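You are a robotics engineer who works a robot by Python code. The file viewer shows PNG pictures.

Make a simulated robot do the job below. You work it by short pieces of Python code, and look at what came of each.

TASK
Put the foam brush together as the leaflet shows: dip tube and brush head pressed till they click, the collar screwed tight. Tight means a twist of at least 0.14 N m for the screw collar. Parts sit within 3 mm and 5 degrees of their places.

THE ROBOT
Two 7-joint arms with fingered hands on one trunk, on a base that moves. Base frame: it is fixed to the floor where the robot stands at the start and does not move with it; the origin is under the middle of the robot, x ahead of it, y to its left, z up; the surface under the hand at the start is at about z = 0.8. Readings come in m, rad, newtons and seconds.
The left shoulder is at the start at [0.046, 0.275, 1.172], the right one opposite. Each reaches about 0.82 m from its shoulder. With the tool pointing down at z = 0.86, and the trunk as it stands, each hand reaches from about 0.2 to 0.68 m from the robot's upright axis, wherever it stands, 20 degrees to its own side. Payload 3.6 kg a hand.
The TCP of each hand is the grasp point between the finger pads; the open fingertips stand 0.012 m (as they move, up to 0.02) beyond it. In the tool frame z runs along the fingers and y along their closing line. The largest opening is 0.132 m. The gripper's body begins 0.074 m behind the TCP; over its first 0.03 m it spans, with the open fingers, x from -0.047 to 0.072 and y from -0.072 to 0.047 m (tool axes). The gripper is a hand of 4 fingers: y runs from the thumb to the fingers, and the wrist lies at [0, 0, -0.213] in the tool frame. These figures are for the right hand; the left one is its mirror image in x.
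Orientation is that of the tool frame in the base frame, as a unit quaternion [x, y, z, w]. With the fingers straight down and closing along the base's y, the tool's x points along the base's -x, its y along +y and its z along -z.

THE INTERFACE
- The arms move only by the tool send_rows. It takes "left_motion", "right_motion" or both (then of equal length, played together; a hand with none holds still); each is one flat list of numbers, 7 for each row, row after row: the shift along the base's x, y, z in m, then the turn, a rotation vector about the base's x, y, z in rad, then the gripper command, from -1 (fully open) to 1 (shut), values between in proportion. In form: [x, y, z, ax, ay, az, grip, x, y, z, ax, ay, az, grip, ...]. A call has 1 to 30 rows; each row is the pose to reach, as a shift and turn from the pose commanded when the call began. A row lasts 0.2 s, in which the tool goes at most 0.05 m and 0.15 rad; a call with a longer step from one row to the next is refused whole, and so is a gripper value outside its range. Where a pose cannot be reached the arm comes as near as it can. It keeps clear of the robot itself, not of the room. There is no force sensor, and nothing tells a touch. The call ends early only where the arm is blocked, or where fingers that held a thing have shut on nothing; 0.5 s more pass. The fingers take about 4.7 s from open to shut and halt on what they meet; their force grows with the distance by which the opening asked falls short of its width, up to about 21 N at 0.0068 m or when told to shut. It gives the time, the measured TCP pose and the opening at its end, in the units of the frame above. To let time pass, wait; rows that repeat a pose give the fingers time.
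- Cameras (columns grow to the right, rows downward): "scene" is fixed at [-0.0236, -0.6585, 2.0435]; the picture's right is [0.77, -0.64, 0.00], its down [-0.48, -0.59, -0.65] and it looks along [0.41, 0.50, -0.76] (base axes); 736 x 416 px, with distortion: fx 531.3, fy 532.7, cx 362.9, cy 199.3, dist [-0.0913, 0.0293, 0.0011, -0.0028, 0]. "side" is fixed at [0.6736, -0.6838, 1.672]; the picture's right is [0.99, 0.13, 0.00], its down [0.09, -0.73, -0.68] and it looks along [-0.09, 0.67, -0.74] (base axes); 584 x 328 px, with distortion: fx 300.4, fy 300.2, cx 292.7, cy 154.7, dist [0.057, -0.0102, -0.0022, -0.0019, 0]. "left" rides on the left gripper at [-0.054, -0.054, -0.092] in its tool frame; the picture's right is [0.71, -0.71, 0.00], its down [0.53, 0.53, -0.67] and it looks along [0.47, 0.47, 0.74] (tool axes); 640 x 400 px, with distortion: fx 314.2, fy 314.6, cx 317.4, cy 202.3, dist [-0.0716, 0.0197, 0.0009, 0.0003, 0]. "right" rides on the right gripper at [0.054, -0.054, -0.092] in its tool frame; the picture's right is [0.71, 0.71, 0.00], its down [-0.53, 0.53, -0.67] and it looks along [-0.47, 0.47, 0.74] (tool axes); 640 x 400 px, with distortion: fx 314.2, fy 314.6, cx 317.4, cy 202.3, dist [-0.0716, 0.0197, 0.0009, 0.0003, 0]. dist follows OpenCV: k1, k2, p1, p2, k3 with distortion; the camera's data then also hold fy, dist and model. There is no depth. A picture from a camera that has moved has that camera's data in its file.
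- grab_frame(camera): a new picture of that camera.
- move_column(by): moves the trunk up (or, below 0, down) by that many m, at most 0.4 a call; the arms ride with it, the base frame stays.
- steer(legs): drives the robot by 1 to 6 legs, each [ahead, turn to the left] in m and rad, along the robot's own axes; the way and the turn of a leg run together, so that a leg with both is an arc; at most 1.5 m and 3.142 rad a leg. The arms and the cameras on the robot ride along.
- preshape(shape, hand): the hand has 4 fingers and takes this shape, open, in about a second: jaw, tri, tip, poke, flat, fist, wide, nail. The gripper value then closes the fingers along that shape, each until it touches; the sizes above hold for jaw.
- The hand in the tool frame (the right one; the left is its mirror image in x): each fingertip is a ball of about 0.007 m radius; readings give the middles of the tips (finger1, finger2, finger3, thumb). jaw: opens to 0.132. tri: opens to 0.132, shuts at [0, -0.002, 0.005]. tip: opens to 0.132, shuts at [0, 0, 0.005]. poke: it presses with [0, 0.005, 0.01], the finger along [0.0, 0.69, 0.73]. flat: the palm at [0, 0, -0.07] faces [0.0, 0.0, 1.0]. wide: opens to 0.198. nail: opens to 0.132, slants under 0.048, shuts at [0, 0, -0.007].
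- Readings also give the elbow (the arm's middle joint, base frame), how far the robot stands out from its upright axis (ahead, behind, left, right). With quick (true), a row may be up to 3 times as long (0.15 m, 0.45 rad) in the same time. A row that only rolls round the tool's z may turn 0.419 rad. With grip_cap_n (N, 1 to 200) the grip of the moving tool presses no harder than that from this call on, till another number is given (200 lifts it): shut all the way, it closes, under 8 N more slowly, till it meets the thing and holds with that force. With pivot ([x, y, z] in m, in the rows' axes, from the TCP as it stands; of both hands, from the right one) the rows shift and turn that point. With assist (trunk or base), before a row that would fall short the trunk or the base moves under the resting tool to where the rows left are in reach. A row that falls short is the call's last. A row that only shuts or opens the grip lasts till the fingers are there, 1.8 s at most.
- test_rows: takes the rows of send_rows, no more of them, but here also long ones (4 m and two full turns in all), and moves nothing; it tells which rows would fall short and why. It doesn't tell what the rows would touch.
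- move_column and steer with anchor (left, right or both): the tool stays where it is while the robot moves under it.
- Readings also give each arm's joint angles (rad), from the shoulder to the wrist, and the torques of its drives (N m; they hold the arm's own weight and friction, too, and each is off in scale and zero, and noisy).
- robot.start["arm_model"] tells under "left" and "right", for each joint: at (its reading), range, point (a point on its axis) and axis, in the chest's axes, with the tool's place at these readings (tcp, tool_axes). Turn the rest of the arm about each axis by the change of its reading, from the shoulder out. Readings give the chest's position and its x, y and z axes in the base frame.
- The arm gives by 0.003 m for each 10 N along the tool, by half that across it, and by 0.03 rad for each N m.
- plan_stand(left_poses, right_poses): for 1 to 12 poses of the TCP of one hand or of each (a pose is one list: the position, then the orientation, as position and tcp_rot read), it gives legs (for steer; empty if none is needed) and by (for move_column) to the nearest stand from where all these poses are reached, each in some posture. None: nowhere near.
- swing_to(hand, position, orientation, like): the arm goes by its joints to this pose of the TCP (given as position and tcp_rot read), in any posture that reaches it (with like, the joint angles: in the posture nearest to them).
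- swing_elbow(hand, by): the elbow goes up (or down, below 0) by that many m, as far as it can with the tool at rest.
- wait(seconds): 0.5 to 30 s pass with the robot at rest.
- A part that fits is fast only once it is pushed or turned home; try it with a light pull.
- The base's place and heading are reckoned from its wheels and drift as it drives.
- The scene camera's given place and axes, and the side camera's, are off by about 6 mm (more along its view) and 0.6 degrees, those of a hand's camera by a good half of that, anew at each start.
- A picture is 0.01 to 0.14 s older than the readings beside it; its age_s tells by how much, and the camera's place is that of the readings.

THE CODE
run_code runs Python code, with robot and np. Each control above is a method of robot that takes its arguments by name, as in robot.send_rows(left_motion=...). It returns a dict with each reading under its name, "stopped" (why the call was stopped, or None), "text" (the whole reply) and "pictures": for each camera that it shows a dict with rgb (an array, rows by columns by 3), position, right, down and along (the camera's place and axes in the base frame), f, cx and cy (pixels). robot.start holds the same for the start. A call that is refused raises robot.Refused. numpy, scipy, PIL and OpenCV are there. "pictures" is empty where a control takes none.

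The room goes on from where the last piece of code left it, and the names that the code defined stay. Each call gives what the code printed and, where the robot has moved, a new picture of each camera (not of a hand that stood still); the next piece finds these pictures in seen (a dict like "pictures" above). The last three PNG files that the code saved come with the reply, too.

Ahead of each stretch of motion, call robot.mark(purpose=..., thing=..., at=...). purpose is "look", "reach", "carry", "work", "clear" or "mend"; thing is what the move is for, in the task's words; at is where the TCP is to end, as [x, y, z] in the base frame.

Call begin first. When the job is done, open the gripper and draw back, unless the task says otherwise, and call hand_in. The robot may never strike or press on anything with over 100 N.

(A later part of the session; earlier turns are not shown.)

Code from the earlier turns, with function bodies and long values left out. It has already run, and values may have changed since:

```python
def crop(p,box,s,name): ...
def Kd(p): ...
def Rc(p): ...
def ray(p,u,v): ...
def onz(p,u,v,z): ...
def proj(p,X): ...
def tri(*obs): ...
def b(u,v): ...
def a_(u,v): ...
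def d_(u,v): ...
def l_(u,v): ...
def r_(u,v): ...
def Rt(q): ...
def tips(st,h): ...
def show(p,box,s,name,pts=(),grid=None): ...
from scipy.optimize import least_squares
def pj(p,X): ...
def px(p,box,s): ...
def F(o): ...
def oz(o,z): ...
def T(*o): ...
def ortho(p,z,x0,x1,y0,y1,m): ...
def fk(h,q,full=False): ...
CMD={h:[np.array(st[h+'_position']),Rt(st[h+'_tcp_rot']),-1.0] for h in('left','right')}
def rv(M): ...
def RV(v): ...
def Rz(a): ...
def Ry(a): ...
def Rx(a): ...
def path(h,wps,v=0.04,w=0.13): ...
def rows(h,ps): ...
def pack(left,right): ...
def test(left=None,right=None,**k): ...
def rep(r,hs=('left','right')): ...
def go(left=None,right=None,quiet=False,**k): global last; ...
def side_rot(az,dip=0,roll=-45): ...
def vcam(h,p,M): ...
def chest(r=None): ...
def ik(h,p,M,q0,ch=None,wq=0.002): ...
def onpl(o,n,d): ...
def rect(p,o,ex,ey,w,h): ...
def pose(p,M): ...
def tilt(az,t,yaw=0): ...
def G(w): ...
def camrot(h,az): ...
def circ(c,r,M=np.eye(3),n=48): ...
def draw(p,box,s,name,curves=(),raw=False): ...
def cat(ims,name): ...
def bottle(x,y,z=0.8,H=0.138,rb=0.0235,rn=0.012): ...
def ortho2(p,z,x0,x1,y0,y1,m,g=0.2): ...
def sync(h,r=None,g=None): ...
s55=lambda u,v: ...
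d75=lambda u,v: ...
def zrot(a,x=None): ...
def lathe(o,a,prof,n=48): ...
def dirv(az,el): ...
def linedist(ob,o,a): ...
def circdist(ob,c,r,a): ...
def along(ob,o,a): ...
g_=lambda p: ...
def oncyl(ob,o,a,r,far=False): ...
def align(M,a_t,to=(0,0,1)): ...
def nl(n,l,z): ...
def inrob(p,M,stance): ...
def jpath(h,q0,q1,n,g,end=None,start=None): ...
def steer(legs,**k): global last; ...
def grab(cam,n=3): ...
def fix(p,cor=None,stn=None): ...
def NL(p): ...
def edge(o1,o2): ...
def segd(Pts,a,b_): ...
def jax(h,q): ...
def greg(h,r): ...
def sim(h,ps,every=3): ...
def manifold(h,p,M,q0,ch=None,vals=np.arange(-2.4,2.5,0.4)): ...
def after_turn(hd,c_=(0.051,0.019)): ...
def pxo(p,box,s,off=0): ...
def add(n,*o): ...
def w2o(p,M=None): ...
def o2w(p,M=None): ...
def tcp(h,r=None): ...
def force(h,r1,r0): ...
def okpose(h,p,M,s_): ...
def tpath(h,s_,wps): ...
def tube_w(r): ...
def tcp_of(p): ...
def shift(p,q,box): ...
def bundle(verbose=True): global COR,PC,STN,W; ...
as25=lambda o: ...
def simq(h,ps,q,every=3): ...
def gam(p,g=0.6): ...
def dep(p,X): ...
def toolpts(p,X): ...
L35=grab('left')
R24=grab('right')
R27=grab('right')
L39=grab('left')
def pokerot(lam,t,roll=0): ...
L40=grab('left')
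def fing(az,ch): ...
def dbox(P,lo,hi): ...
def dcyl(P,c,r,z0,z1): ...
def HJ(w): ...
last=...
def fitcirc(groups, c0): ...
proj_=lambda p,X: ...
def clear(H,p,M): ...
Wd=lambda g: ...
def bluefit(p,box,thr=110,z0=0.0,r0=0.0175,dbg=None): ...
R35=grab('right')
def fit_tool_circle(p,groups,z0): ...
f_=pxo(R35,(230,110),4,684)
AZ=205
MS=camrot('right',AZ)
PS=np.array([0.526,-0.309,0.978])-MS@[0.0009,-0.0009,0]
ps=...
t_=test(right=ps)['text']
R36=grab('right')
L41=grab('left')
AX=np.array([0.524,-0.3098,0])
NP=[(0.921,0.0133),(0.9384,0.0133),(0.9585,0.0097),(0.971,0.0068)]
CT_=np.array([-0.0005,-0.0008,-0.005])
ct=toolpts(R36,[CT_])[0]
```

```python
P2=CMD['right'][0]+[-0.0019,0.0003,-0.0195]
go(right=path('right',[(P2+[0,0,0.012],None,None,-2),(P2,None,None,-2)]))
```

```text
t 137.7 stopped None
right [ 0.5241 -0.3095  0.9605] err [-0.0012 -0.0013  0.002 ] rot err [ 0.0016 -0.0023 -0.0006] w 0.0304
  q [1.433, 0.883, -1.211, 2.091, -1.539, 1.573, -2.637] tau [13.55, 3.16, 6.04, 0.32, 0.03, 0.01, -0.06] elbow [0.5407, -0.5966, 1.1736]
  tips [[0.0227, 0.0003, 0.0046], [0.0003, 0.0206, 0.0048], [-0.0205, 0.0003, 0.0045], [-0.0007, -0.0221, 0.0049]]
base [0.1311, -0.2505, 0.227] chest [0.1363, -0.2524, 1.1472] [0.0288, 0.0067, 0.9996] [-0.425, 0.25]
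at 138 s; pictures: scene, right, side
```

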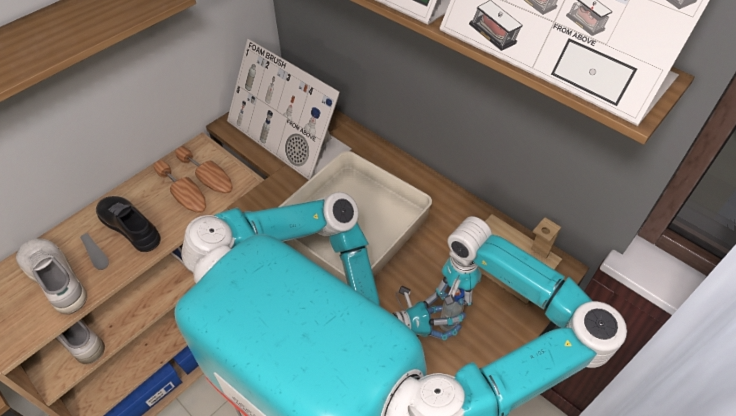

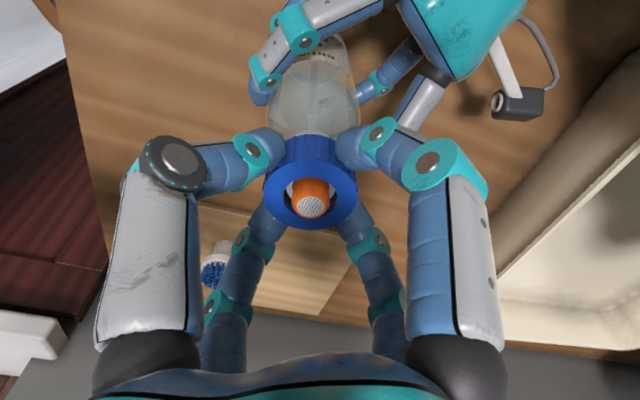

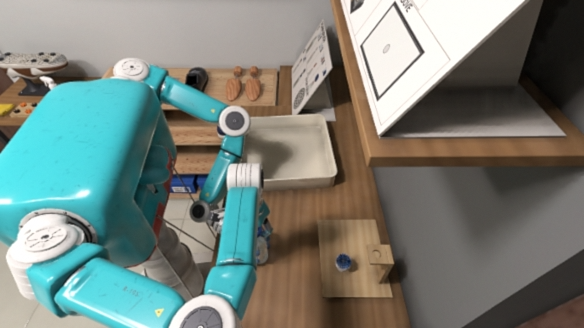

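```python
R37=grab('right');L42=grab('left')
cat([show(gam(R37,.8),(255,110,370,240),8,None),show(gam(L42,.6),(560,160,640,290),8,None)],'a.png')
```

```text
at 138 s; pictures: a.png
```

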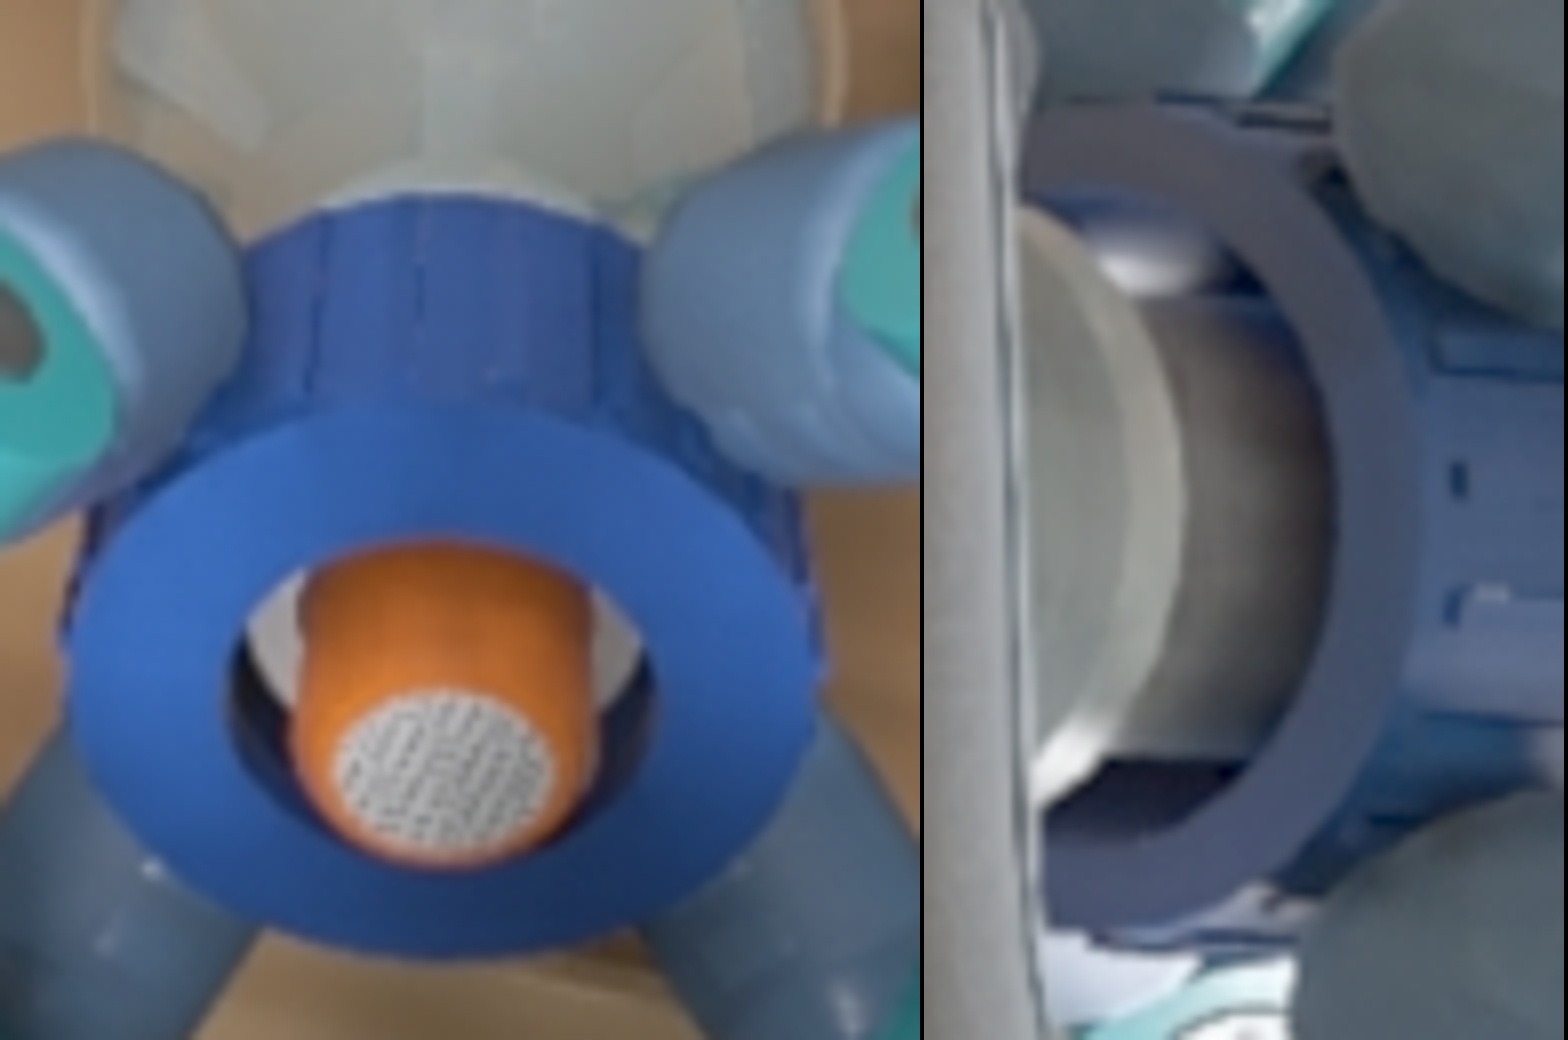

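```python
r_free=last
P3=CMD['right'][0]+0.0004*dirv(203,0)+[0,0,-0.013]
go(right=path('right',[(P3+[0,0,0.011],None,None,-1),(P3,None,None,-4)]));force('right',last,r_free)
```

```text
t 139.2 stopped None
right [ 0.5249 -0.3089  0.9495] err [ 0.     -0.0006  0.004 ] rot err [ 0.0013 -0.0043 -0.0006] w 0.0304
  q [1.414, 0.876, -1.225, 2.093, -1.569, 1.559, -2.637] tau [11.84, 2.53, 4.46, 0.3, 0.0, -0.11, -0.07] elbow [0.5382, -0.5968, 1.1674]
  tips [[0.0227, 0.0003, 0.0046], [0.0, 0.0197, 0.0055], [-0.0205, 0.0003, 0.0045], [-0.0007, -0.0221, 0.0049]]
base [0.1311, -0.2505, 0.227] chest [0.1361, -0.2524, 1.1473] [0.0286, 0.0066, 0.9996] [-0.425, 0.25]
dtau [-1.71 -0.63 -1.58 -0.17 -0.03 -0.12 -0.01] force on tool [-0.2 -0.6  5.7] Fz only 5.3
at 139 s; pictures: scene, right, side
```

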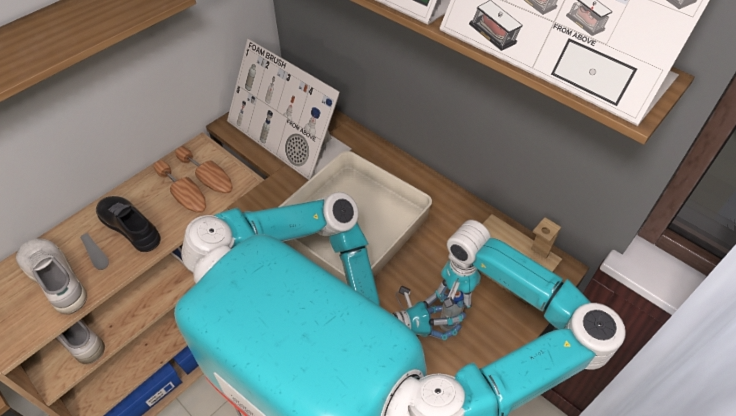

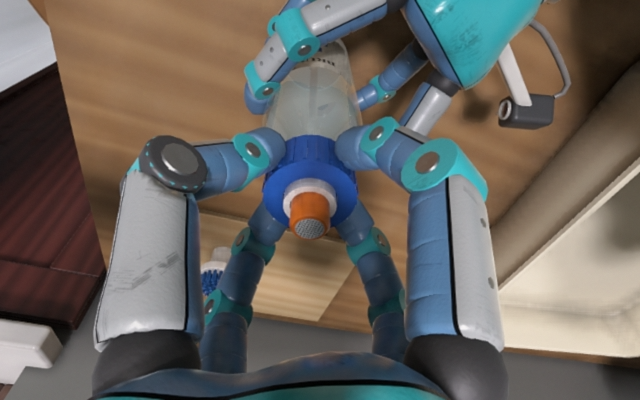

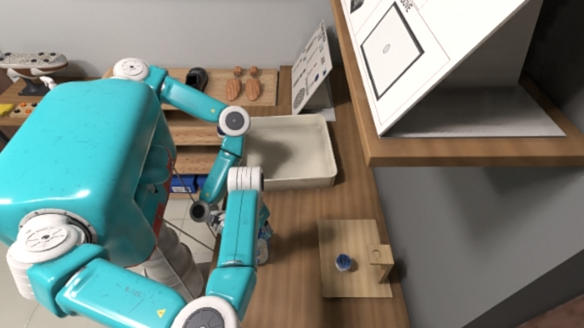

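```python
R38=grab('right');L43=grab('left');print(shift(R37,R38,(262,135,360,178)))
def two(Rp,Lp,name='a.png'): cat([show(gam(Rp,.8),(250,110,375,270),6.5,None),show(gam(Lp,.6),(560,145,640,305),6.5,None)],name)
two(R38,L43)
```

```text
[-0.12  0.83]
at 139 s; pictures: a.png
```

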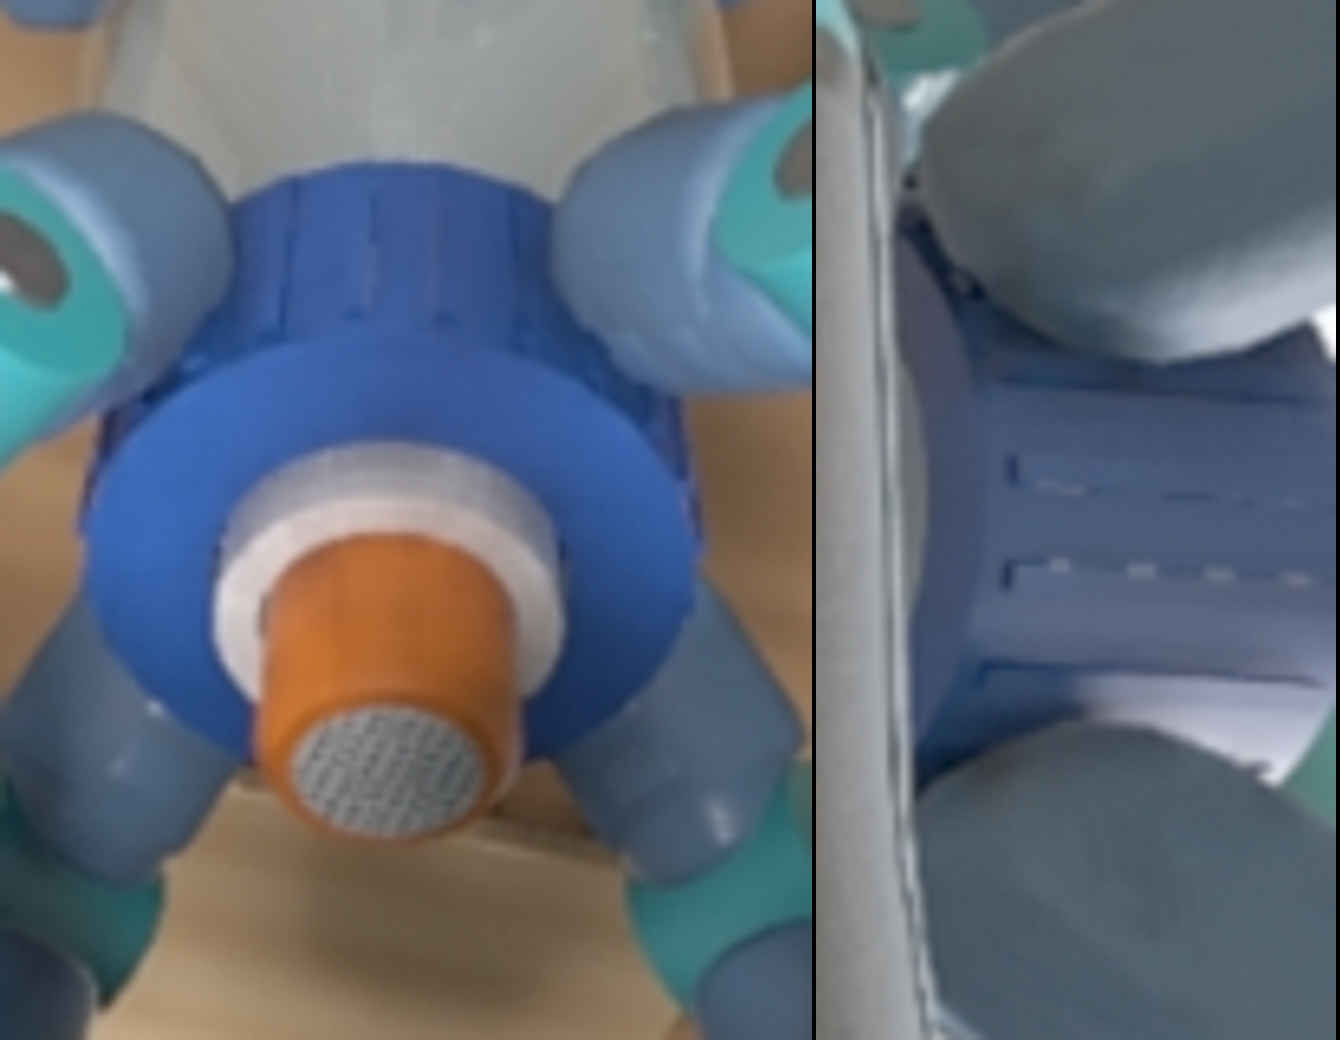

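```python
OFF=np.array([0.0,-0.001,0]);CC=CMD['right'][0]+MS@OFF;print(CC)
def screw(az0,az1,z0,z1,n,g=1,off=None):
    off=OFF if off is None else off;o=[]
    for i in range(1,n+1):
        M=camrot('right',az0+(az1-az0)*i/n);o.append((np.r_[CC[:2],z0+(z1-z0)*i/n]-M@off,M,g))
    return o
robot.mark(purpose='work',thing='screw collar',at=[0.525,-0.309,0.937])
z=CMD['right'][0][2];ps=screw(205,25,z,z-0.002,12)
try: go(right=ps)
except robot.Refused as e:
    print(e);go(right=screw(205,25,z,z-0.002,22))
force('right',last,r_free);rep(last,['left'])
```

```text
[ 0.5245 -0.3093  0.9455]
t 142.1 stopped None
right [ 0.5238 -0.3109  0.9481] err [-0.0004 -0.0007  0.0046] rot err [ 0.0086  0.0025 -0.0006] w 0.0317
  q [1.405, 0.883, -1.227, 2.098, -1.571, 1.548, 0.499] tau [10.94, 3.56, 4.04, 0.28, -0.27, 0.14, 0.01] elbow [0.5375, -0.6027, 1.1649]
  tips [[0.0227, 0.0003, 0.0046], [-0.0006, 0.0212, 0.0052], [-0.0205, 0.0003, 0.0045], [-0.0007, -0.0221, 0.0049]]
base [0.1311, -0.2505, 0.227] chest [0.1359, -0.2524, 1.1479] [0.0282, 0.0066, 0.9996] [-0.425, 0.25]
dtau [-2.56  0.39 -1.99 -0.23 -0.3   0.14  0.07] force on tool [-1.4  0.6  7.4] Fz only 7.0
t 142.1 stopped None
left [ 0.5332 -0.3124  0.8587] err [ 0.0013  0.0012 -0.0008] rot err [ 0.0002  0.0018 -0.003 ] w 0.0573
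  q [1.379, -0.01, -2.037, 1.688, -0.408, -1.487, -0.176] tau [11.03, 1.76, 4.65, 1.61, -0.26, -0.16, 0.06] elbow [0.4035, -0.003, 1.0551]
  tips [[-0.0353, 0.0002, 0.0042], [0.0003, 0.0366, 0.0038], [0.0334, 0.0001, 0.0046], [0.0004, -0.0334, 0.0051]]
base [0.1311, -0.2505, 0.227] chest [0.1359, -0.2524, 1.1479] [0.0282, 0.0066, 0.9996] [-0.425, 0.25]
at 142 s; pictures: scene, right, side
```

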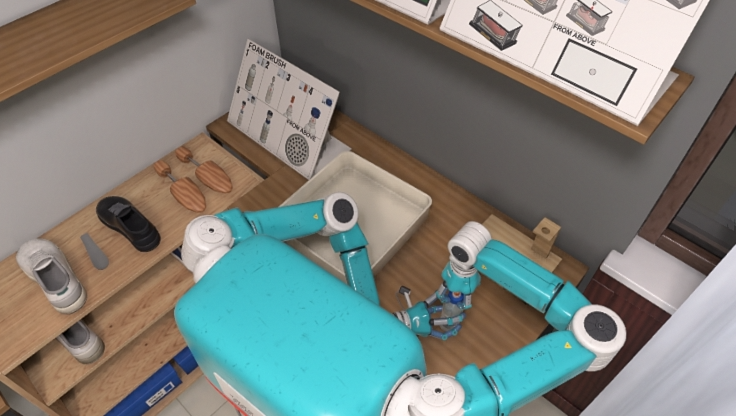

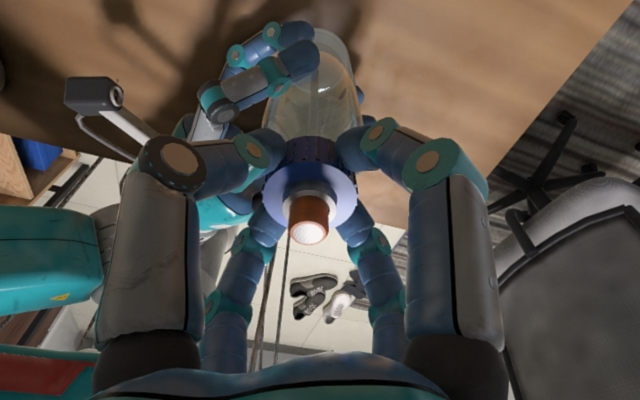

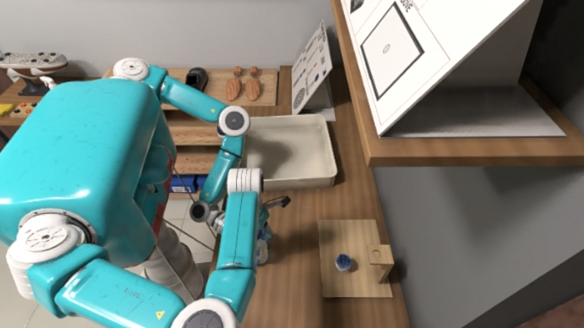

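```python
R39=grab('right');L44=grab('left');print(shift(R38,R39,(262,135,360,178)))
cat([show(gam(p,.8),(250,110,375,270),6.5,None) for p in (R38,R39)],'a.png')
cat([show(gam(p,.8),(0,0,640,400),1.4,None) for p in (L43,L44)],'b.png')
```

```text
[0.31 1.03]
at 142 s; pictures: a.png, b.png
```

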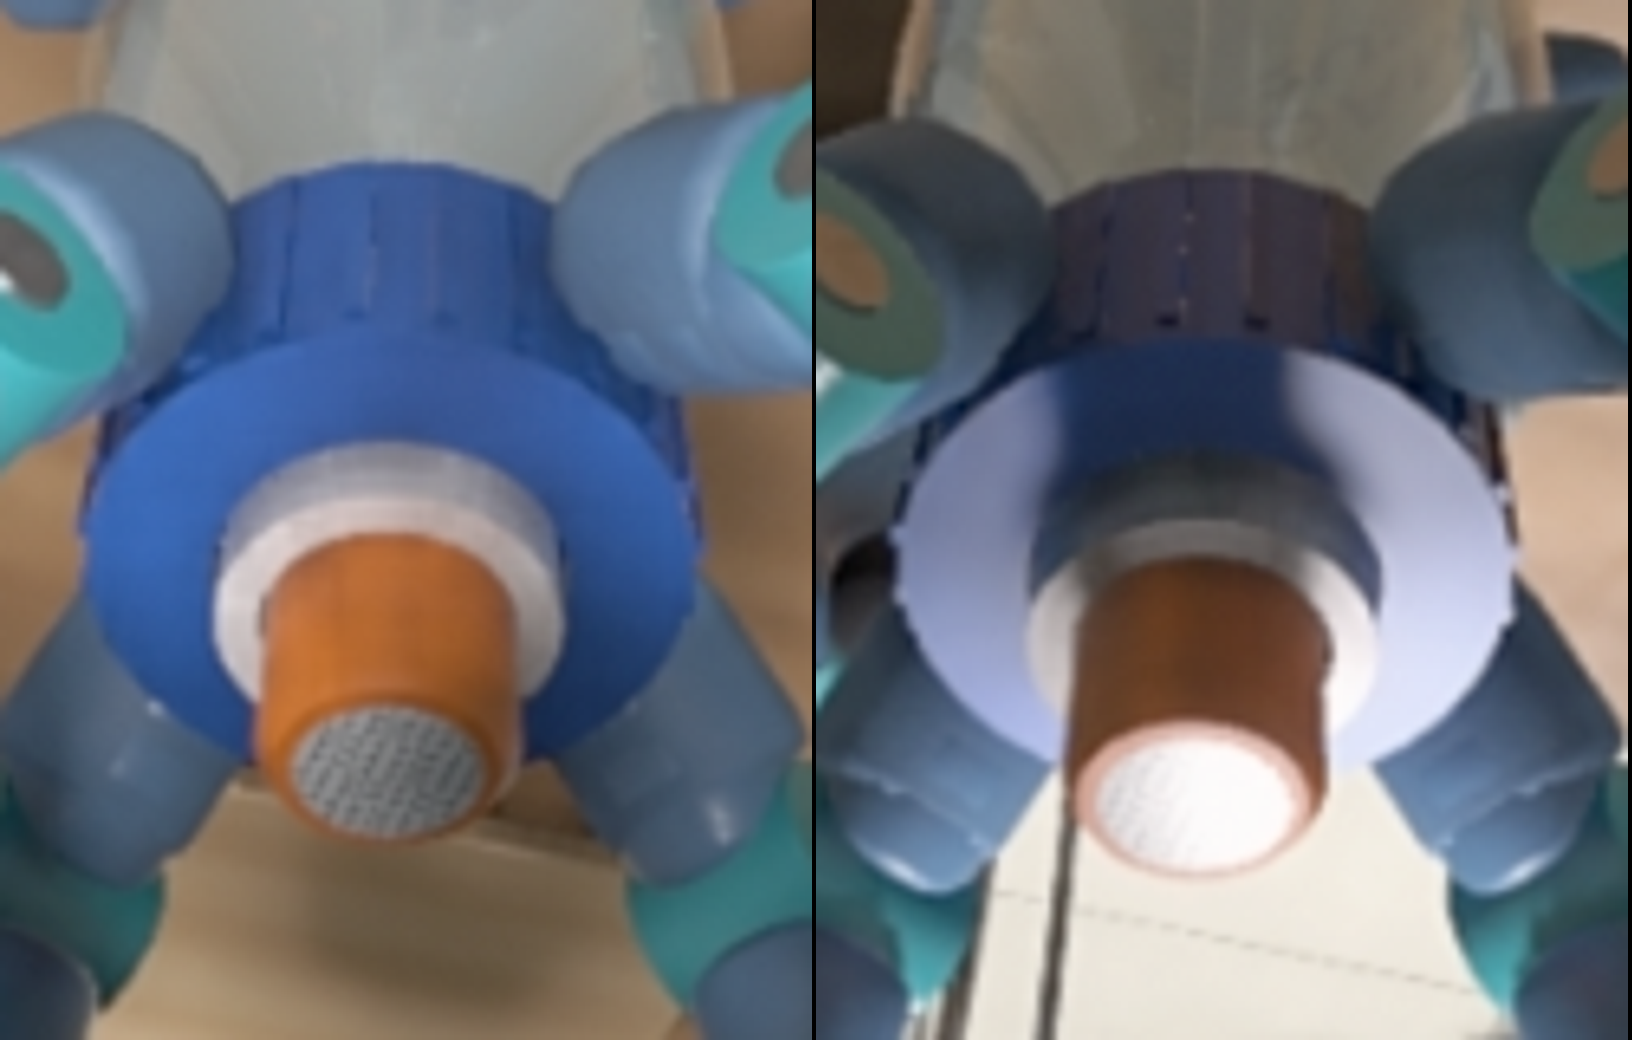

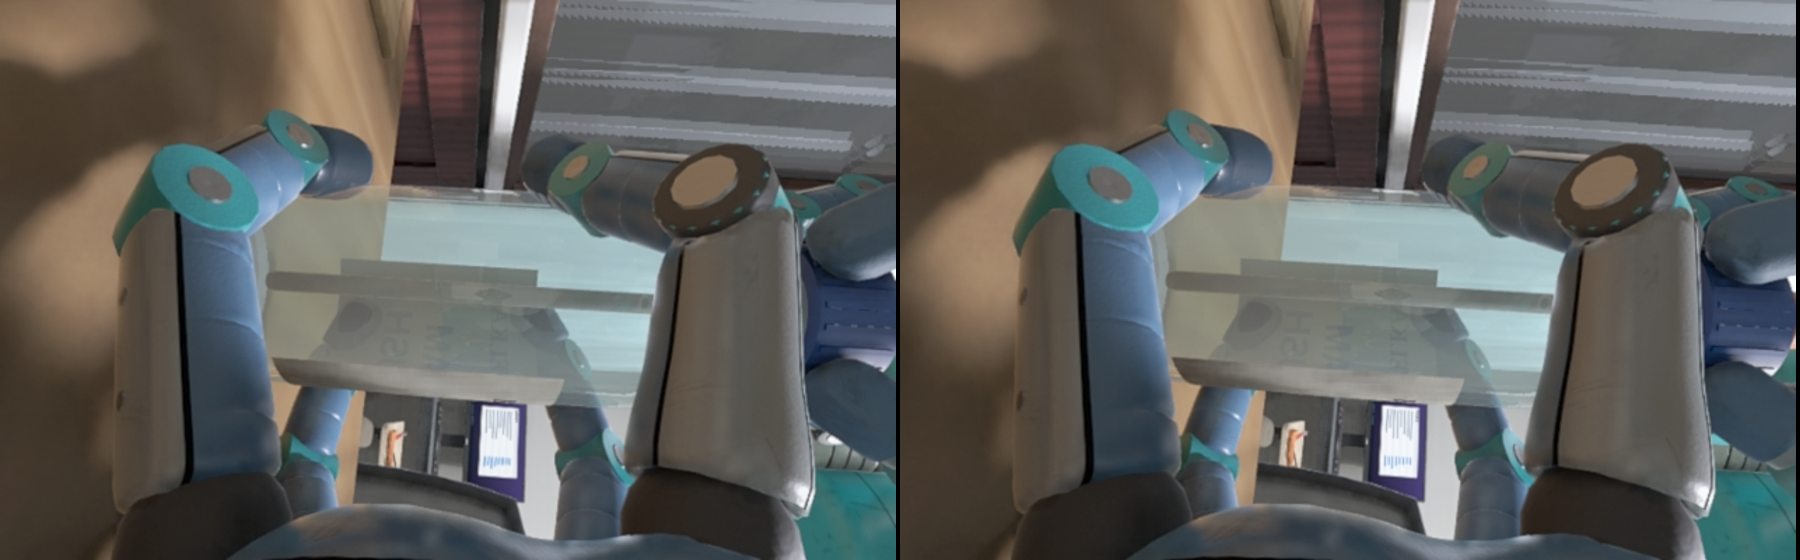

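```python
OFF=np.array([0.0007,-0.0005,0]);CC=np.array([0.5240,-0.3086,0])
z=CMD['right'][0][2]
go(right=screw(25,-110,z,z-0.0002,7));force('right',last,r_free);R40=grab('right');L45=grab('left')
if abs(last['right_joint torques'][6])<0.12 and not last['stopped']:
    z=CMD['right'][0][2]
    ps=path('right',[(None,None,G(0.05),-1)])+screw(-110,218,z,z+0.0015,14,G(0.05),np.zeros(3))
    go(right=ps);r_free=last
    R41=grab('right');L46=grab('left')
    cat([show(gam(p,.8),(220,100,405,270),4.5,None) for p in (R40,R41)],'a.png')
```

```text
Traceback (most recent call last):
  File "code117", line 3, in <module>
    go(right=screw(25,-110,z,z-0.0002,7));force('right',last,r_free);R40=grab('right');L45=grab('left')
    ~~^^^^^^^^^^^^^^^^^^^^^^^^^^^^^^^^^^^
  File "code7", line 52, in go
    r=robot.send_rows(**{h+'_motion':rows(h,ps) for h,ps in d.items()},**k);last=r;LOG.append(r)
Refused: row 1 steps farther than a row can; nothing moved
at 142 s; pictures: scene, side
```

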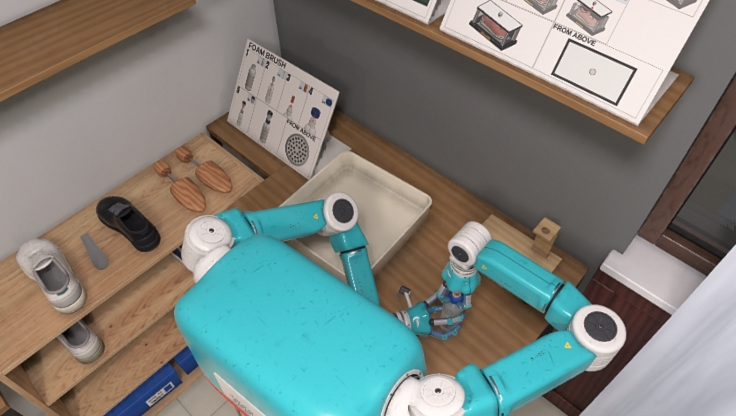

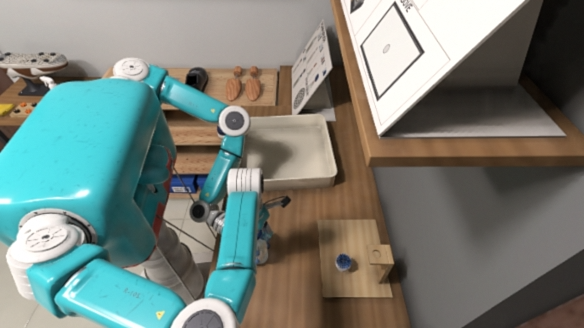

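```python
def screw(az0,az1,z1,n,g=1,off=None):
    off=OFF if off is None else off;o=[];p0=CMD['right'][0];z0=p0[2]
    d=p0-(np.r_[CC[:2],z0]-camrot('right',az0)@off)
    for i in range(1,n+1):
        M=camrot('right',az0+(az1-az0)*i/n);o.append((np.r_[CC[:2],z0+(z1-z0)*i/n]-M@off+d*max(0,1-i/min(n,7)),M,g))
    return o
z=CMD['right'][0][2]
go(right=screw(25,-110,z-0.0002,7));force('right',last,r_free);R40=grab('right');L45=grab('left')
if abs(last['right_joint torques'][6])<0.12 and not last['stopped']:
    z=CMD['right'][0][2]
    ps=path('right',[(None,None,G(0.05),-1)])+screw(-110,218,z+0.0015,14,G(0.05),np.zeros(3))
    go(right=ps);r_free=last
    R41=grab('right');L46=grab('left')
    cat([show(gam(p,.8),(220,100,405,270),4.5,None) for p in (R40,R41)],'a.png')
```

```text
t 144.2 stopped None
right [ 0.524  -0.3077  0.9466] err [-0.0004  0.0002  0.0033] rot err [-0.002  -0.0004 -0.0007] w 0.0316
  q [1.412, 0.871, -1.237, 2.091, -1.574, 1.552, 2.862] tau [12.22, 3.34, 5.21, 0.59, 0.01, -0.01, -0.08] elbow [0.5374, -0.6, 1.1681]
  tips [[0.0227, 0.0003, 0.0046], [-0.0006, 0.0212, 0.0052], [-0.0205, 0.0003, 0.0045], [-0.0007, -0.0221, 0.0049]]
base [0.1311, -0.2505, 0.227] chest [0.1356, -0.2521, 1.1489] [0.0283, 0.0065, 0.9996] [-0.425, 0.25]
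dtau [-1.34  0.18 -0.83  0.07 -0.02 -0.02 -0.02] force on tool [-0.1  0.1  3.4] Fz only 3.4
t 148.5 stopped None
right [ 0.5236 -0.3098  0.9473] err [-0.0004 -0.0012  0.0025] rot err [-0.0039  0.0022  0.0041] w 0.0508
  q [1.415, 0.874, -1.239, 2.091, -1.567, 1.552, -2.869] tau [13.51, 3.33, 5.89, 0.6, 0.03, 0.06, 0.0] elbow [0.5381, -0.5967, 1.1671]
  tips [[0.0307, 0.0005, 0.0047], [0.0001, 0.032, 0.0053], [-0.0324, 0.0001, 0.0052], [0.0005, -0.031, 0.0046]]
base [0.1311, -0.2505, 0.227] chest [0.1356, -0.2521, 1.1484] [0.0285, 0.0066, 0.9996] [-0.425, 0.25]
at 149 s; pictures: scene, right, side, a.png
```

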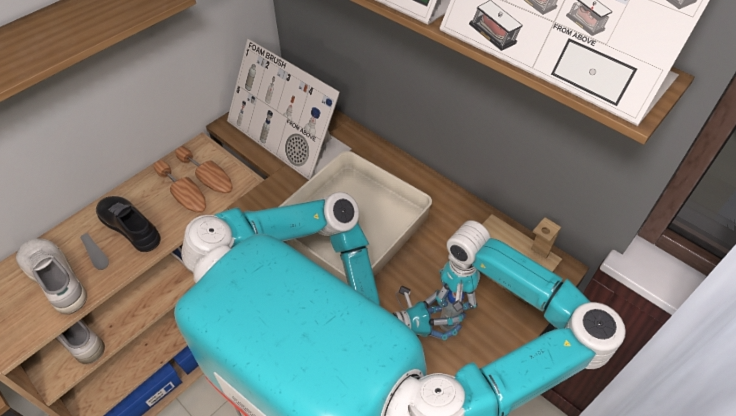

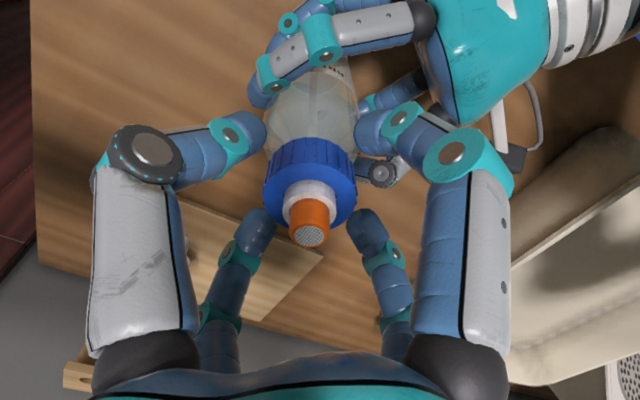

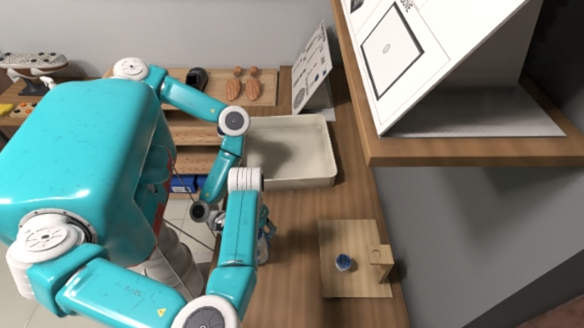

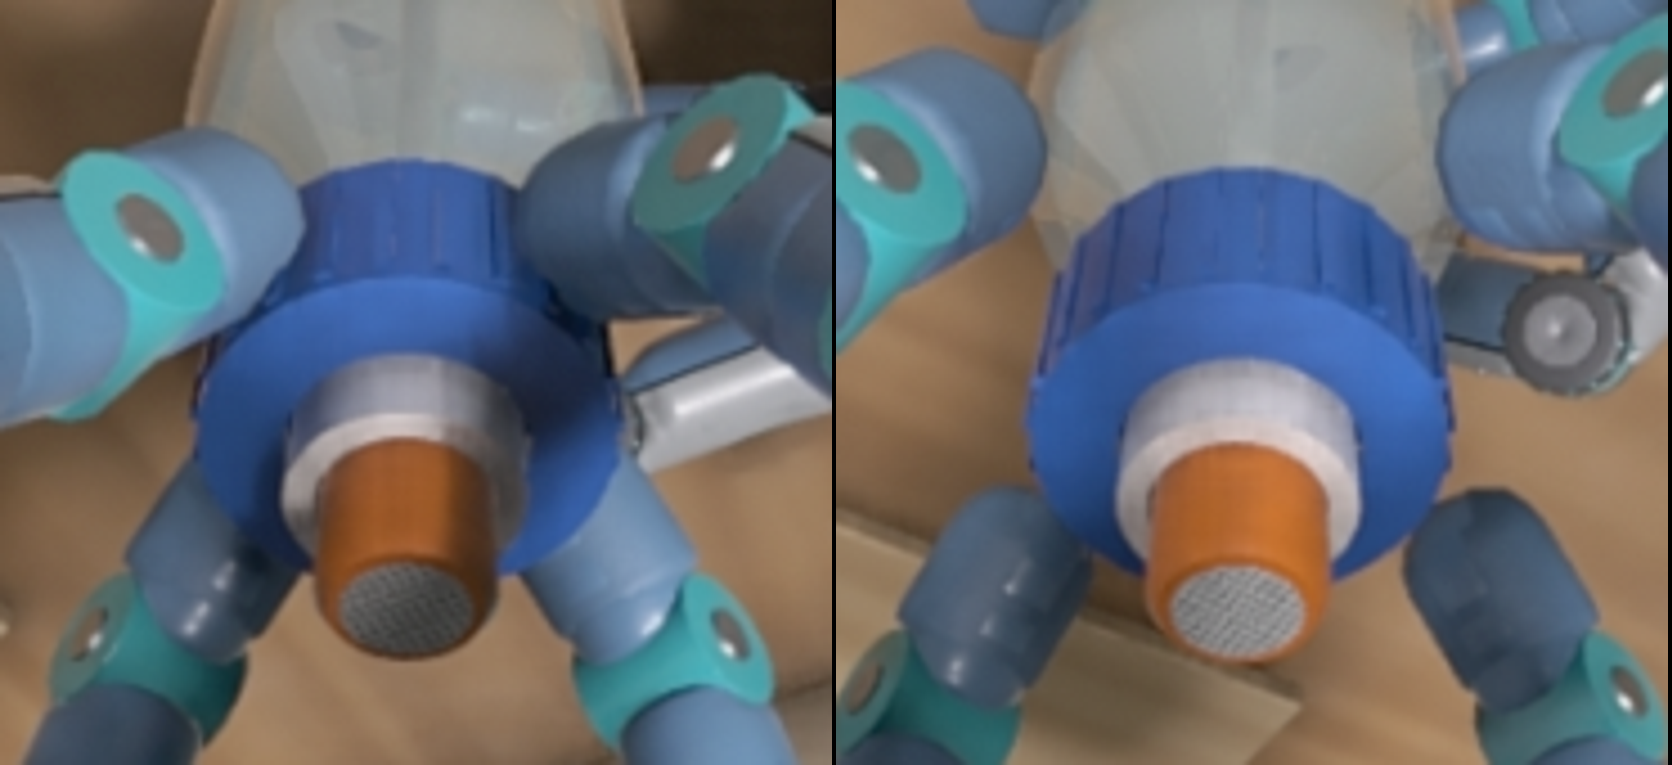

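```python
OFF=np.array([0.0003,-0.0003,0])
def stroke(az1,n):
    z=CMD['right'][0][2]
    go(right=path('right',[(None,None,1,-1)])+screw(218,az1,z-0.0032*(218-az1)/360,n));force('right',last,r_free)
def back(az0):
    global r_free
    z=CMD['right'][0][2]
    go(right=path('right',[(None,None,G(0.048),-1)])+screw(az0,218,z,int(np.ceil(np.radians(218-az0)/0.415)),G(0.048),np.zeros(3)));r_free=last
stroke(-110,15);R42=grab('right');L47=grab('left')
if abs(last['right_joint torques'][6]+0.04)<0.1 and not last['stopped']:
    back(-110);R43=grab('right')
    cat([show(gam(p,.8),(220,100,405,285),4.5,None) for p in (R42,R43)],'a.png')
cat([show(gam(p,.8),(0,0,640,400),1.4,None) for p in (L46,L47)],'b.png')
```

```text
t 153.4 stopped None
right [ 0.5243 -0.3085  0.9439] err [ 0.0002 -0.0003  0.002 ] rot err [-0.0024  0.0015 -0.0051] w 0.0305
  q [1.408, 0.873, -1.237, 2.091, -1.576, 1.55, 2.862] tau [14.0, 3.45, 6.5, -0.08, -0.2, -0.1, -0.07] elbow [0.5375, -0.6007, 1.164]
  tips [[0.0217, -0.0003, 0.0048], [0.0008, 0.0215, 0.005], [-0.0212, -0.0004, 0.0054], [0.0001, -0.0223, 0.0049]]
base [0.1311, -0.2505, 0.227] chest [0.1354, -0.2521, 1.1482] [0.0289, 0.0066, 0.9996] [-0.425, 0.25]
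dtau [ 0.49  0.12  0.61 -0.72 -0.23 -0.16 -0.07] force on tool [-1.3 -0.9 -0.8] Fz only -1.7
t 157.7 stopped None
right [ 0.5245 -0.3084  0.9438] err [0.0005 0.0002 0.0019] rot err [-0.0001 -0.002   0.0001] w 0.0468
  q [1.408, 0.874, -1.241, 2.091, -1.58, 1.545, -2.866] tau [13.57, 2.78, 5.81, 0.77, -0.01, 0.06, -0.02] elbow [0.5385, -0.5977, 1.1668]
  tips [[0.0295, 0.0002, 0.0058], [-0.0006, 0.0305, 0.0043], [-0.0305, -0.0002, 0.0049], [-0.0008, -0.0312, 0.0056]]
base [0.1311, -0.2505, 0.227] chest [0.1362, -0.2511, 1.148] [0.0285, 0.0066, 0.9996] [-0.425, 0.25]
at 158 s; pictures: scene, right, side, a.png, b.png
```

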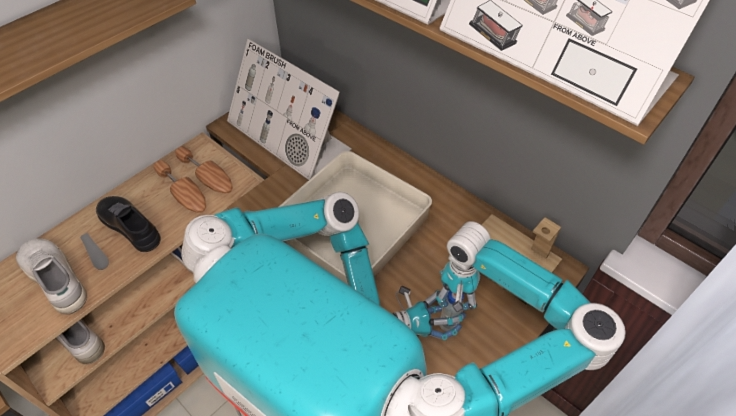

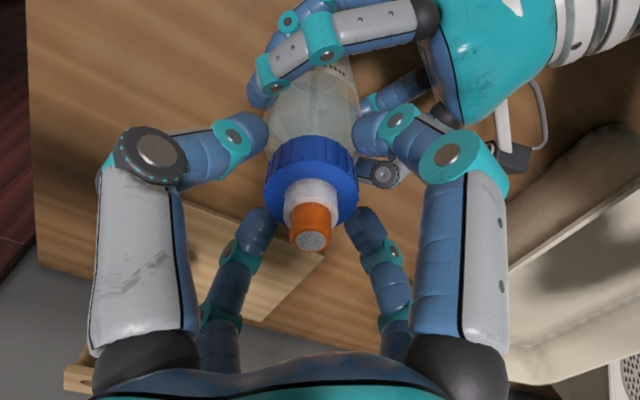

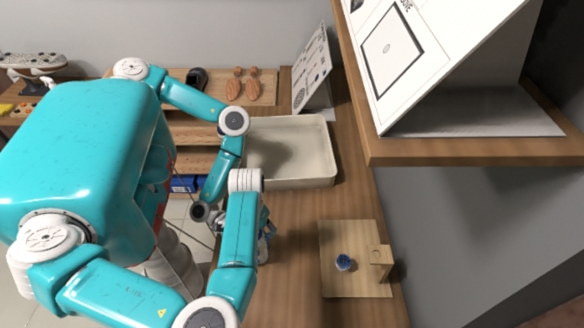

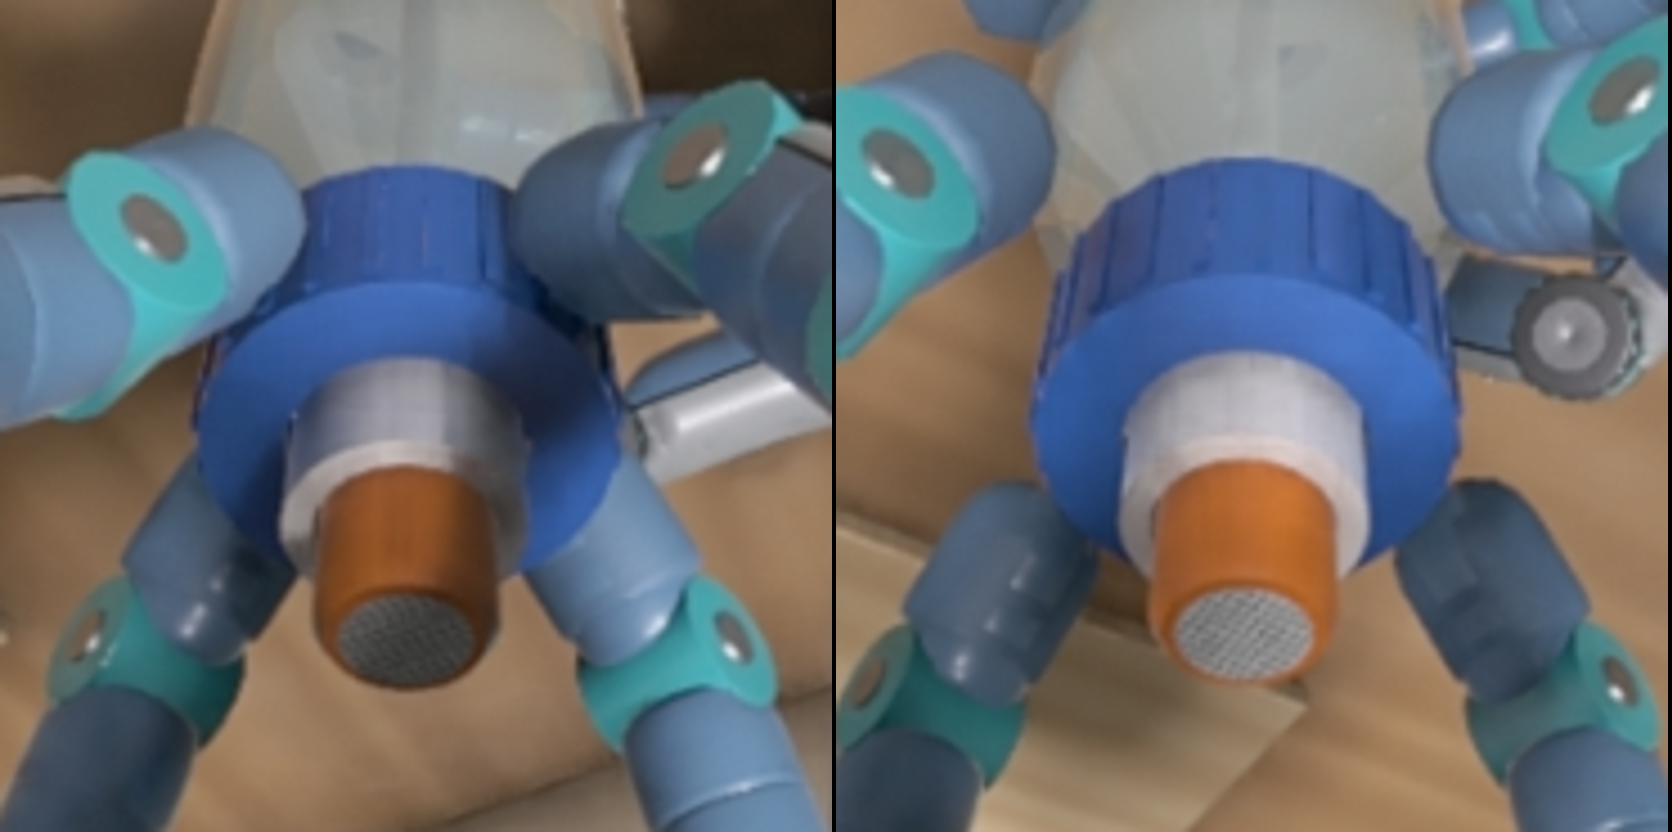

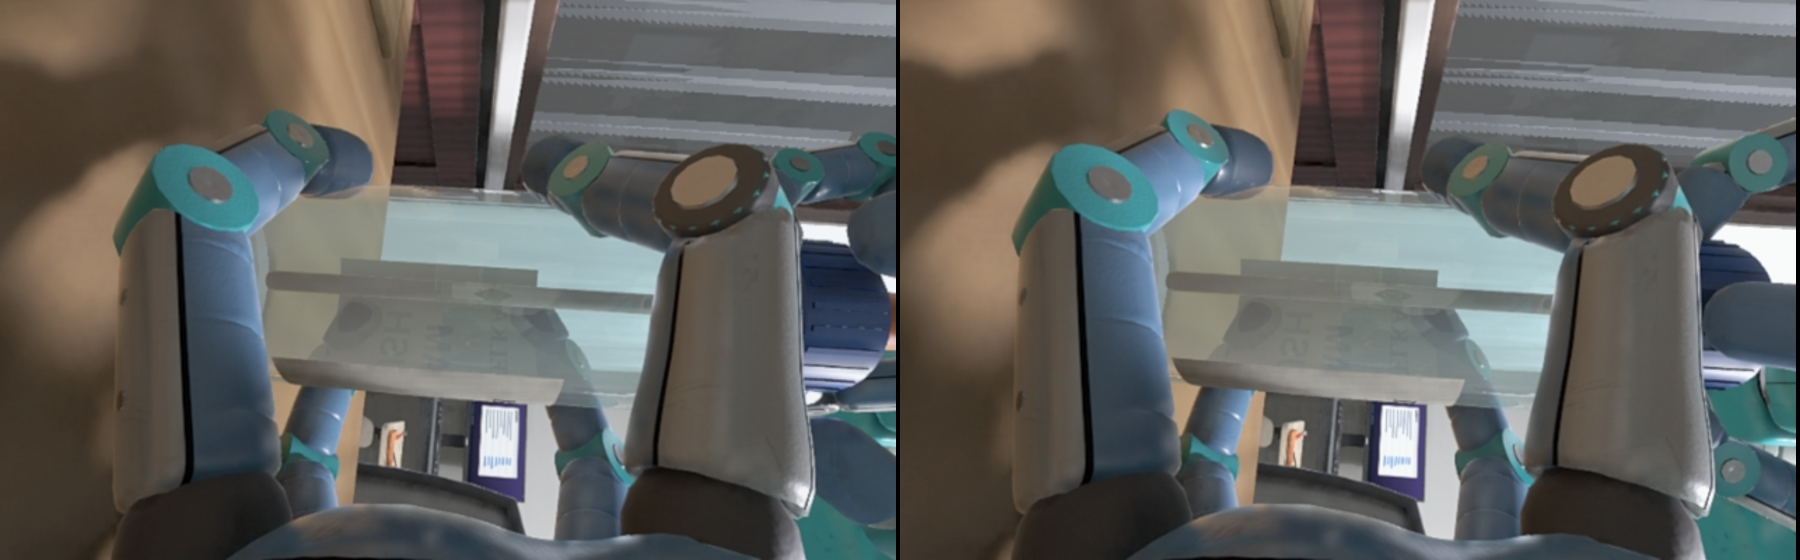

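```python
def stroke(az1,n):
    z=CMD['right'][0][2]
    go(right=path('right',[(None,None,1,-1)])+screw(218,az1,z-0.003*(218-az1)/360,n));force('right',last,r_free)
stroke(-110,15);R44=grab('right');L48=grab('left')
if abs(last['right_joint torques'][6]+0.04)<0.1 and not last['stopped']:
    back(-110)
R45=grab('right')
cat([show(gam(p,.8),(220,100,405,285),4.5,None) for p in (R44,R45)],'a.png')
cat([show(gam(p,.8),(0,0,640,400),1.4,None) for p in (L47,L48)],'b.png')
```

```text
t 162.4 stopped None
right [ 0.5233 -0.309   0.942 ] err [-0.0008 -0.0008  0.0028] rot err [-0.0011 -0.0043 -0.0051] w 0.0304
  q [1.391, 0.866, -1.229, 2.093, -1.593, 1.56, 2.866] tau [13.35, 3.79, 6.88, 0.1, 0.0, -0.1, 0.0] elbow [0.5381, -0.5986, 1.1634]
  tips [[0.0215, 0.0, 0.0053], [0.0009, 0.0219, 0.0056], [-0.021, -0.0003, 0.0047], [-0.0003, -0.0218, 0.0048]]
base [0.1311, -0.2505, 0.227] chest [0.1363, -0.2511, 1.1477] [0.0286, 0.0066, 0.9996] [-0.425, 0.25]
dtau [-0.21  1.02  1.08 -0.75  0.01 -0.17  0.02] force on tool [-0.8 -0.3 -1.1] Fz only -1.6
t 166.7 stopped None
right [ 0.523  -0.309   0.9424] err [-0.001  -0.0004  0.0032] rot err [-0.004   0.0002  0.0041] w 0.0482
  q [1.421, 0.876, -1.264, 2.091, -1.574, 1.531, -2.869] tau [12.6, 3.68, 5.65, 0.68, -0.11, -0.02, 0.0] elbow [0.5389, -0.6, 1.1682]
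  tips [[0.0309, 0.0004, 0.005], [0.0008, 0.0299, 0.0042], [-0.0308, 0.0004, 0.0053], [0.0005, -0.0308, 0.0052]]
base [0.1311, -0.2505, 0.227] chest [0.135, -0.2527, 1.148] [0.0286, 0.0066, 0.9996] [-0.425, 0.25]
at 167 s; pictures: scene, side, a.png, b.png
```

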